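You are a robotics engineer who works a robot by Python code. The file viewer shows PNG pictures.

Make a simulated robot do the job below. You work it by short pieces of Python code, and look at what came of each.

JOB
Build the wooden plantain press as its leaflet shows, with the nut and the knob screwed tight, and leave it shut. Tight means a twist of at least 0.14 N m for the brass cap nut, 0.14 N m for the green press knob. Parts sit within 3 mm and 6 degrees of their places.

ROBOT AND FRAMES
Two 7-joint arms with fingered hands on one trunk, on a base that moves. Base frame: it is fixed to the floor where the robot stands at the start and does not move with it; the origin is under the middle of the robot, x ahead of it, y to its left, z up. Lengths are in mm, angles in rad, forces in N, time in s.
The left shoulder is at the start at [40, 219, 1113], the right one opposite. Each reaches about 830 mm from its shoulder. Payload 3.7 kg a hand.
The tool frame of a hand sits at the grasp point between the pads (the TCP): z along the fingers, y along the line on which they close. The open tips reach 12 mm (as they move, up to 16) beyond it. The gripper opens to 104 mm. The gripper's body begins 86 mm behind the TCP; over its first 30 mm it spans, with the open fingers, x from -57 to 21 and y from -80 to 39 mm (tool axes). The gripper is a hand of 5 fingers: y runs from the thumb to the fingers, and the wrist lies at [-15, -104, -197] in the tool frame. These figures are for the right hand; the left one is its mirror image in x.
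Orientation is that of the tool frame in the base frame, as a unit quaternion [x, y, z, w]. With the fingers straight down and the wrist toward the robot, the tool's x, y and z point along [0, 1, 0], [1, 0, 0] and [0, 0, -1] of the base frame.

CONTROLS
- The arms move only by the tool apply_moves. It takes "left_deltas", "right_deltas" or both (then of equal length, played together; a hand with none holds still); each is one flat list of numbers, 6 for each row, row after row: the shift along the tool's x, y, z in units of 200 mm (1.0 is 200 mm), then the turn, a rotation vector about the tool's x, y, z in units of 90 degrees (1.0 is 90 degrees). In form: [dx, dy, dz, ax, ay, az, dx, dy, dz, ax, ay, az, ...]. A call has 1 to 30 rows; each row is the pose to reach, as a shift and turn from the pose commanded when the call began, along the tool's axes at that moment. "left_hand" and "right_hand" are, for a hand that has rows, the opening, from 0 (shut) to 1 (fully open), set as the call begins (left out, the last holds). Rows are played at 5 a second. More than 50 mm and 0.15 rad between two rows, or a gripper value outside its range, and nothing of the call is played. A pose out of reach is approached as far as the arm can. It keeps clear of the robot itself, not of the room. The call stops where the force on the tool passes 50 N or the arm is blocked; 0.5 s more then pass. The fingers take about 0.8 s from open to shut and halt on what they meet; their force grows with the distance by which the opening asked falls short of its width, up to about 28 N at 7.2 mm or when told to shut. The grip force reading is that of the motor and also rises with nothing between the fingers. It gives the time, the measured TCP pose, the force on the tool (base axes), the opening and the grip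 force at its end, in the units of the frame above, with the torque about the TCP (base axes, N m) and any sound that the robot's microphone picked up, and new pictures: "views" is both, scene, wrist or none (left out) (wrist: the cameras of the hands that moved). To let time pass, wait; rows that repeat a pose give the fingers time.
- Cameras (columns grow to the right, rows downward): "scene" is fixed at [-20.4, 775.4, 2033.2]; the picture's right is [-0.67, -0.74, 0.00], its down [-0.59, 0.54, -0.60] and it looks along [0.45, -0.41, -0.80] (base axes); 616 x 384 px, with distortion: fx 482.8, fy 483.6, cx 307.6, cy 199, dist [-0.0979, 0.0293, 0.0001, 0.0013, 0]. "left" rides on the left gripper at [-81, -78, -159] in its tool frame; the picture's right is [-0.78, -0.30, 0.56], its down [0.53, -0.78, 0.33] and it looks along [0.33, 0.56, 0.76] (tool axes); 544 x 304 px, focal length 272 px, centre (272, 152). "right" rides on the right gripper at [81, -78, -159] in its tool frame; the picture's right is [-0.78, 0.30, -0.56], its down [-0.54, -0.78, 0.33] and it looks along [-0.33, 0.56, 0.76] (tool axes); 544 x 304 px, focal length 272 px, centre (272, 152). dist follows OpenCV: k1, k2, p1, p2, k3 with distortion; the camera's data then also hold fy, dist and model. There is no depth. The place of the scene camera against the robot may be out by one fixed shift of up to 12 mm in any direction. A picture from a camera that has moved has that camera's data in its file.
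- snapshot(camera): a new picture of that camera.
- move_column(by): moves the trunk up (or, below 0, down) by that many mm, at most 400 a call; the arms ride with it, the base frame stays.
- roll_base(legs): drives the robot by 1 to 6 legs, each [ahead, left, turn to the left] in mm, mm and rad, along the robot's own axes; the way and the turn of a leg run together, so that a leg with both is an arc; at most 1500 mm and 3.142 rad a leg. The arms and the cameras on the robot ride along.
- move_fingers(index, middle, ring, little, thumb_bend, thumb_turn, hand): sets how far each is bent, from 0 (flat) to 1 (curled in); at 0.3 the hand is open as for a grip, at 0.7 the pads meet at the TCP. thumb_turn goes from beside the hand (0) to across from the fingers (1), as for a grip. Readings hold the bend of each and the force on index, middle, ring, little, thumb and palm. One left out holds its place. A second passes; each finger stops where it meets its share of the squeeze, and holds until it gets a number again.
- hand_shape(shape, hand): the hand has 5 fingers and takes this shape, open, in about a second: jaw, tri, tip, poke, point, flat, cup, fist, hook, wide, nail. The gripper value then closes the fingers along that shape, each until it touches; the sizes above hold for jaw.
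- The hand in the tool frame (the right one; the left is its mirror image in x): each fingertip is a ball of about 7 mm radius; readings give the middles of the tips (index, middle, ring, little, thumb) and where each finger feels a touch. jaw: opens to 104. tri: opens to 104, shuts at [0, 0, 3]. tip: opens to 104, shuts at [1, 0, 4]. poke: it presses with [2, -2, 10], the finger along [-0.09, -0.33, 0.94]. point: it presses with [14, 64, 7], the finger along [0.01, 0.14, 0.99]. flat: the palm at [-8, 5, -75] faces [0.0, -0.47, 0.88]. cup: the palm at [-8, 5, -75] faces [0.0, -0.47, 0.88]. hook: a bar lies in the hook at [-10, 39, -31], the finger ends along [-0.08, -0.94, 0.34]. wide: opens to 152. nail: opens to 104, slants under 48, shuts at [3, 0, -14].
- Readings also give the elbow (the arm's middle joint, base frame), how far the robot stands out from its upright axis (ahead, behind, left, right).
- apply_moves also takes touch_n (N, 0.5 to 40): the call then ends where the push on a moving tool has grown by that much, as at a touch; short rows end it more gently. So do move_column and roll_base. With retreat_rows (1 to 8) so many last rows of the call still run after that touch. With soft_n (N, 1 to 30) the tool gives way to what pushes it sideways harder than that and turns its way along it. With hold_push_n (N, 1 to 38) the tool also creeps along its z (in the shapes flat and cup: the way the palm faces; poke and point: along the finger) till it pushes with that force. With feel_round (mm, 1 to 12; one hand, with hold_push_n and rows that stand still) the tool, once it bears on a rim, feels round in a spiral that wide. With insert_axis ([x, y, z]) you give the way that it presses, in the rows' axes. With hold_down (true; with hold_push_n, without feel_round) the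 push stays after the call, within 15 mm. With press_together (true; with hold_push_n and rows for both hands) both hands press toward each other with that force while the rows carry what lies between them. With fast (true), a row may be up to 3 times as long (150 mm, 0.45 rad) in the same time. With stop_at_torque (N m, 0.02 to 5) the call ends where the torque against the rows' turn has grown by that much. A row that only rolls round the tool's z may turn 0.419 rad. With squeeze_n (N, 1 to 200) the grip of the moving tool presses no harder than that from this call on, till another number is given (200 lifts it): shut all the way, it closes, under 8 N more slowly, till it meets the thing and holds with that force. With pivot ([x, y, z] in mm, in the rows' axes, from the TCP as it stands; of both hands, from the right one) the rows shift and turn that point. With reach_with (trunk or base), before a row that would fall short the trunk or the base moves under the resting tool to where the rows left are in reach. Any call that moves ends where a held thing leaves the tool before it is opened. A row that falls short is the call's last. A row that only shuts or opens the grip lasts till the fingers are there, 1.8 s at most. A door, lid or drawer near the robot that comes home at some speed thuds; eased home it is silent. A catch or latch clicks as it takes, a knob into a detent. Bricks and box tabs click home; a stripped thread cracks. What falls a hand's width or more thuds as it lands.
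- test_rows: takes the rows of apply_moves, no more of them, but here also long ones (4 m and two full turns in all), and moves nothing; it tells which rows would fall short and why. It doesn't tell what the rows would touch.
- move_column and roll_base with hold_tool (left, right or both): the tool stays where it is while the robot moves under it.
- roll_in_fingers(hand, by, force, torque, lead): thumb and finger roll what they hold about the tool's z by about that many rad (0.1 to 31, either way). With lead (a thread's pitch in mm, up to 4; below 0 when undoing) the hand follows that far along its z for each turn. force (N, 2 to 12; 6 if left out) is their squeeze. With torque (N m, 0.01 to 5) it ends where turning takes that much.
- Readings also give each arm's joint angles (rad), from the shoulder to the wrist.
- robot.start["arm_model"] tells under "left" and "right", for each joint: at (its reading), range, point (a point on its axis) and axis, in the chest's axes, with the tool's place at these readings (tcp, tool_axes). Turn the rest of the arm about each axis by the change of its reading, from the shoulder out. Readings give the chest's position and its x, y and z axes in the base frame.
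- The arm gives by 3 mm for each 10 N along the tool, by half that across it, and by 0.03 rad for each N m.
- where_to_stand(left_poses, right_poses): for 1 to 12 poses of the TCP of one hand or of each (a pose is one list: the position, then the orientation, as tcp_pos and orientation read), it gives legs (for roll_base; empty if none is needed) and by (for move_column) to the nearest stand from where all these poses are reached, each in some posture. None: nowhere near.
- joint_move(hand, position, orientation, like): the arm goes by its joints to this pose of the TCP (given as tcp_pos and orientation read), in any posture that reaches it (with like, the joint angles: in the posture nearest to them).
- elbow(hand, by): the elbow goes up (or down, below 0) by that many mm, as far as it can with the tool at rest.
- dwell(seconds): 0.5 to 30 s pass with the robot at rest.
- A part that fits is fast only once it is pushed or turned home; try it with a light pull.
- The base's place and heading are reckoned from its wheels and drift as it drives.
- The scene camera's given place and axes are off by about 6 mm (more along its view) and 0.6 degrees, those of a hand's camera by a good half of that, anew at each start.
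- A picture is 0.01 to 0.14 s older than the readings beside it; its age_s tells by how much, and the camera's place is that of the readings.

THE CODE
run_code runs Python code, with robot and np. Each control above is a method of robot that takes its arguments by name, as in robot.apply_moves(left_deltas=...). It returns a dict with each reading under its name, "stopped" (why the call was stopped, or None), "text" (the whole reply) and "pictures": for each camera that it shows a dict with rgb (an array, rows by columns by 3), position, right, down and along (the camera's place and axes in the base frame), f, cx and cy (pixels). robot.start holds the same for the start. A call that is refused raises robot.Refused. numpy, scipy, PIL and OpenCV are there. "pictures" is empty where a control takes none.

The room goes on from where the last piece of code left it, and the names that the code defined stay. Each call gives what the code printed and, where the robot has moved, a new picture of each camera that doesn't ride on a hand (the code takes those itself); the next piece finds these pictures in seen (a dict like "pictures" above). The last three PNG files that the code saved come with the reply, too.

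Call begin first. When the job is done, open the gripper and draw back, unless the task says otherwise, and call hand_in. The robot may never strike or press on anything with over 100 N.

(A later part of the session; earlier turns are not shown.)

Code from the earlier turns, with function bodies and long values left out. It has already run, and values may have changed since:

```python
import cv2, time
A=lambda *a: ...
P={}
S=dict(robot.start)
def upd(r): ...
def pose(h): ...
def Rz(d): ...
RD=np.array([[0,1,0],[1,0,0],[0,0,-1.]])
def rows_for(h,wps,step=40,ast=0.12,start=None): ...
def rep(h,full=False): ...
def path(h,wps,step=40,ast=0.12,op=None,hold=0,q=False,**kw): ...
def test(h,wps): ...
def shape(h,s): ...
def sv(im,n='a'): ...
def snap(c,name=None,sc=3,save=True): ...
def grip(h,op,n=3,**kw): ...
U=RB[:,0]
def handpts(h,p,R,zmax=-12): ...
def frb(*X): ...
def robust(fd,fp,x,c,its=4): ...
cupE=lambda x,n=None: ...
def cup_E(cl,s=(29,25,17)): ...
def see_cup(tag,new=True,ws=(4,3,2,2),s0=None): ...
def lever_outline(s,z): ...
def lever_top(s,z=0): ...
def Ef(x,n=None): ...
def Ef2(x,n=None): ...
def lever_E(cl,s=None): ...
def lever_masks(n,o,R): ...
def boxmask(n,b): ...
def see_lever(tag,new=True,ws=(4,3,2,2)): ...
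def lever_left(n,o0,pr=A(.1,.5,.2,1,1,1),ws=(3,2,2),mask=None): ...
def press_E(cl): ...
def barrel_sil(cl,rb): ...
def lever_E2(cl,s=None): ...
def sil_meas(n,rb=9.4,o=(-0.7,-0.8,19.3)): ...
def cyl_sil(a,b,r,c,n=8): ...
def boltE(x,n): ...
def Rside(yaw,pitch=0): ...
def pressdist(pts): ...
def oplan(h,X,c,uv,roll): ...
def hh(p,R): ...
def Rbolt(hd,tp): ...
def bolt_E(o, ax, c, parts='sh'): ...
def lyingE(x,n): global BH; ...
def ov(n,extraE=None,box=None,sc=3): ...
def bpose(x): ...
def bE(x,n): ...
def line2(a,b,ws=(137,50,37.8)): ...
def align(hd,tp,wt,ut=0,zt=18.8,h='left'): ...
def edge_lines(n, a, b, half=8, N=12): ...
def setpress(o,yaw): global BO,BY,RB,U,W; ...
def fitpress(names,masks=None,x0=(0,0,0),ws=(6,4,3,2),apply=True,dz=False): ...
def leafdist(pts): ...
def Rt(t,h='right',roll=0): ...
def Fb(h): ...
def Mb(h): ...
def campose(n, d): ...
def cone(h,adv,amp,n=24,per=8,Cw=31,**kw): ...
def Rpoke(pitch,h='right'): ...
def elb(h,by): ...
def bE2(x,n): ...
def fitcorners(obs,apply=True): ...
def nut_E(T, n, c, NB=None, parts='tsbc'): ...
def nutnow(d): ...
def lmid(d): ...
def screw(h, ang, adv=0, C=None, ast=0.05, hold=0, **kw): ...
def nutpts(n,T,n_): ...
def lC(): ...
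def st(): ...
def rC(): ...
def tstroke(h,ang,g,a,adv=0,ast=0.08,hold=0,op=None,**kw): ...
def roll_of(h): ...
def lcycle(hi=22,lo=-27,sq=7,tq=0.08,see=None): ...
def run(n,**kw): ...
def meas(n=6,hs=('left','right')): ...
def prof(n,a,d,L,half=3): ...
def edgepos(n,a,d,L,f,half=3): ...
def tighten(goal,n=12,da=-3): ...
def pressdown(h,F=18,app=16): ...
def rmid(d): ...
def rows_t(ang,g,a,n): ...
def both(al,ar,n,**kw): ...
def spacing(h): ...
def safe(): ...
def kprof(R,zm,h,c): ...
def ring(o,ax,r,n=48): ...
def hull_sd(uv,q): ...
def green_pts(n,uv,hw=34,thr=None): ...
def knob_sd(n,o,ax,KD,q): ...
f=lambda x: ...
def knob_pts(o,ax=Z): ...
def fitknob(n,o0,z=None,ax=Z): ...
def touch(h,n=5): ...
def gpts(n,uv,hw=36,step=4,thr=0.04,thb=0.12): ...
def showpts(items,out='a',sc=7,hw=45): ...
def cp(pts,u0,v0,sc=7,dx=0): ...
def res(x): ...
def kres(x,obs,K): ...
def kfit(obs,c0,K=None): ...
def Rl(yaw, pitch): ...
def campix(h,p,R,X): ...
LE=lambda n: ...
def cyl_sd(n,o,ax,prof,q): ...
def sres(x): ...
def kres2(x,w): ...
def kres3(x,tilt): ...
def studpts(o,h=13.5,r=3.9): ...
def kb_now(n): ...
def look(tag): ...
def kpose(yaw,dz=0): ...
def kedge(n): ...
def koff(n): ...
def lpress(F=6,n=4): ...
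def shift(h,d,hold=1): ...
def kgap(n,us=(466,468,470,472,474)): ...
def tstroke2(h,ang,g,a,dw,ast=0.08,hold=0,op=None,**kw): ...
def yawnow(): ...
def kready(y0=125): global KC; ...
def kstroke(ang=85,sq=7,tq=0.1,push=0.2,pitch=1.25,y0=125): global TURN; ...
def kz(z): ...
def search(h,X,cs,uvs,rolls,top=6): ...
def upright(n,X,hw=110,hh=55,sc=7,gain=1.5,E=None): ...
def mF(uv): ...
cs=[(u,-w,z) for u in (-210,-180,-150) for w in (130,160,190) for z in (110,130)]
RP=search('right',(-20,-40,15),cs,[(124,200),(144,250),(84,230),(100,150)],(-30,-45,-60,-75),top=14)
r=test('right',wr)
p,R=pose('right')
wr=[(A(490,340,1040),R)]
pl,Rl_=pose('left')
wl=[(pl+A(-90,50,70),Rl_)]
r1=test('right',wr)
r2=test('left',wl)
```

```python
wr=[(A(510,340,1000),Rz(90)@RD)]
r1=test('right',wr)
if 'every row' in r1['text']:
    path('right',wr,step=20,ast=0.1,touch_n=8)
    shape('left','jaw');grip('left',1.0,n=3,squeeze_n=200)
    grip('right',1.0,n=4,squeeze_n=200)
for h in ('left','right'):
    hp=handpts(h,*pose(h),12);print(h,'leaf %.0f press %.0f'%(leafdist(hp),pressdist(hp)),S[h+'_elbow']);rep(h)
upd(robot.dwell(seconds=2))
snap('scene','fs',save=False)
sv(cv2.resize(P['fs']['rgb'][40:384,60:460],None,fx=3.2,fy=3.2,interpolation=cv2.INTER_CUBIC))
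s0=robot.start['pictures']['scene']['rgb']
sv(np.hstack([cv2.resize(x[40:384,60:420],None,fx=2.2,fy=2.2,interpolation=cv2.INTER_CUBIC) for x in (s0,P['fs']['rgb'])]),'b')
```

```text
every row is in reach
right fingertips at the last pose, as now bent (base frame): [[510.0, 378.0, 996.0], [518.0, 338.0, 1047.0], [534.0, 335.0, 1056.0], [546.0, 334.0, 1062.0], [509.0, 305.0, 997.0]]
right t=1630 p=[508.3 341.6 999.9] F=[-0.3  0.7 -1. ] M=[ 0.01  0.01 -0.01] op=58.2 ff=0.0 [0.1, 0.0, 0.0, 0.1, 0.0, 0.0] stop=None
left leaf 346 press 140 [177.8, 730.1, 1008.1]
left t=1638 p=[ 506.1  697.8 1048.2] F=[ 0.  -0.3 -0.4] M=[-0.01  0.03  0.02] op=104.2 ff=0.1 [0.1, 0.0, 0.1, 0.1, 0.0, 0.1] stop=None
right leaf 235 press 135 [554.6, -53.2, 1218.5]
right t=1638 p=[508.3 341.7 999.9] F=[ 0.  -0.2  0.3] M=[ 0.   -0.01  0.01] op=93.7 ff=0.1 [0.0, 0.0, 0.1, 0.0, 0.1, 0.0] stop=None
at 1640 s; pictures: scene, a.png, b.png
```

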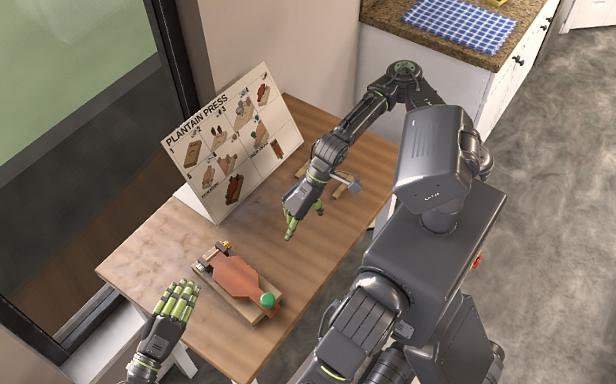

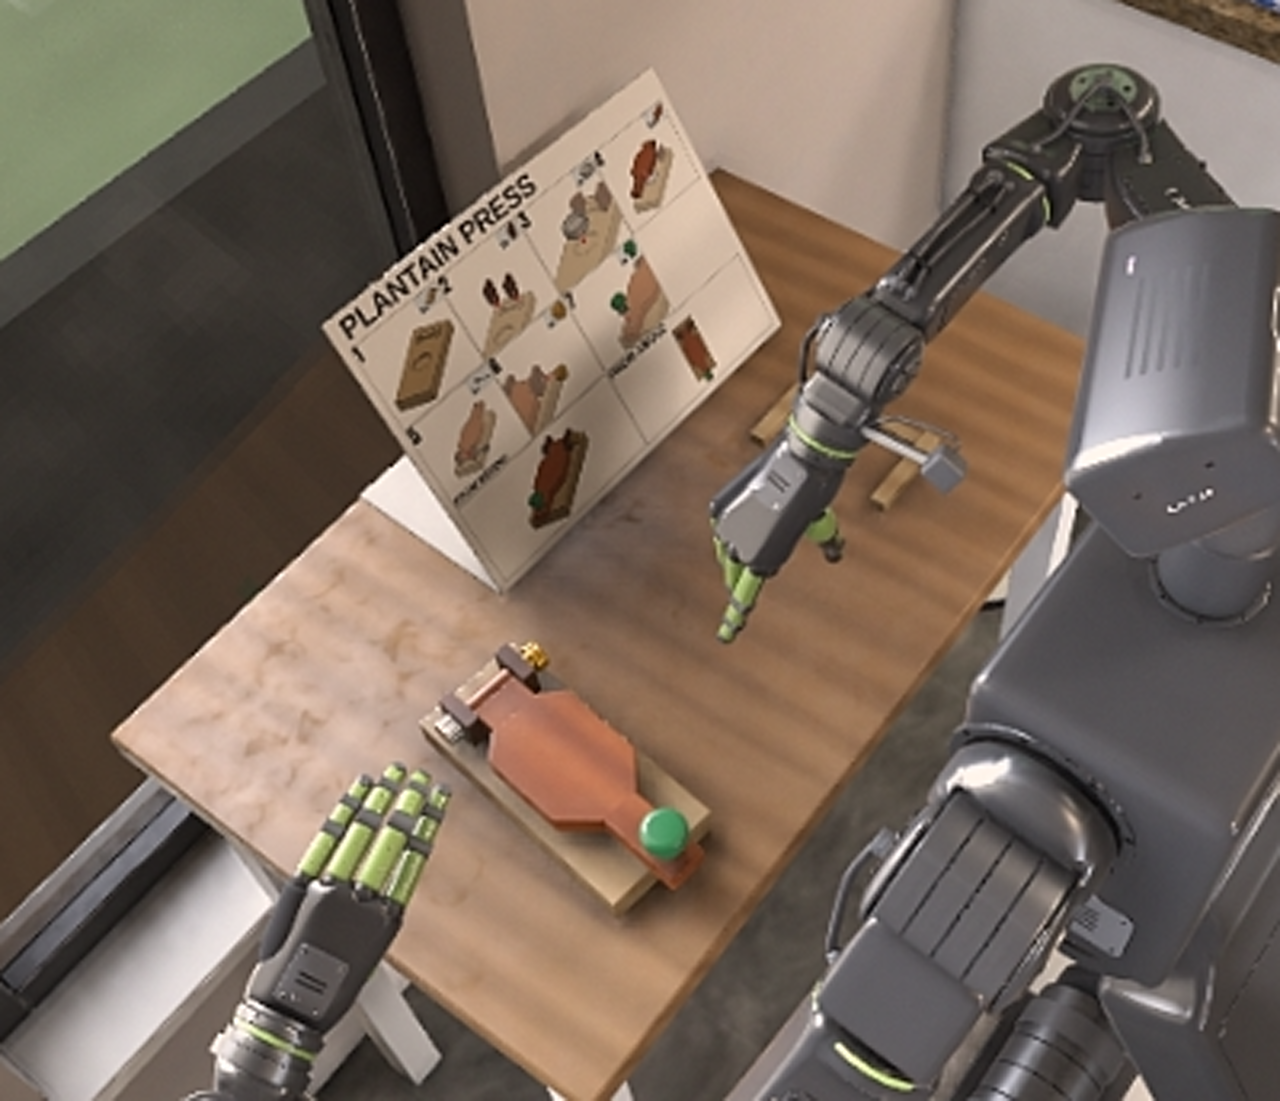

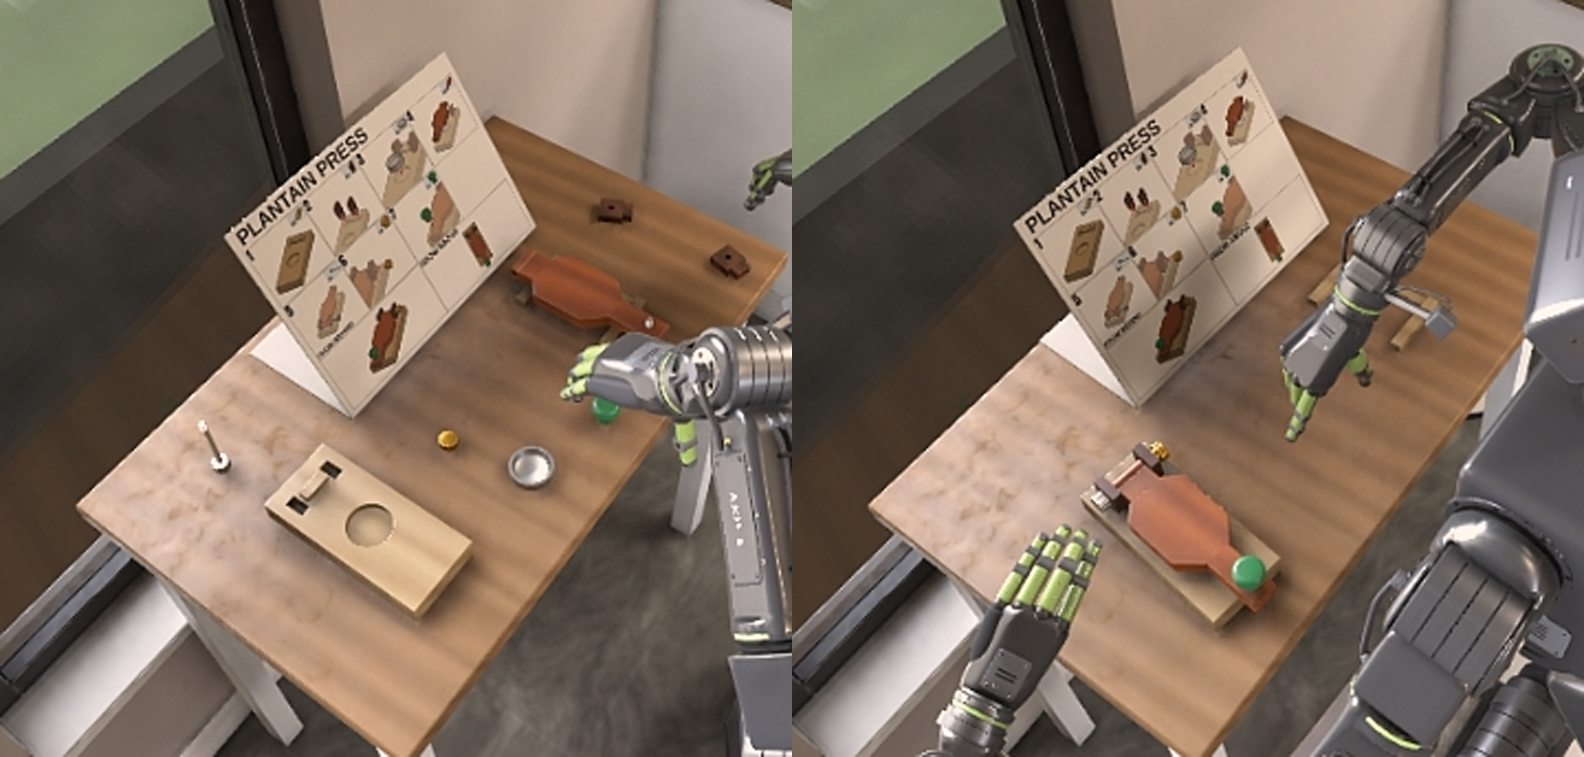

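Request:
hand_in()

```text
Handed in.
```

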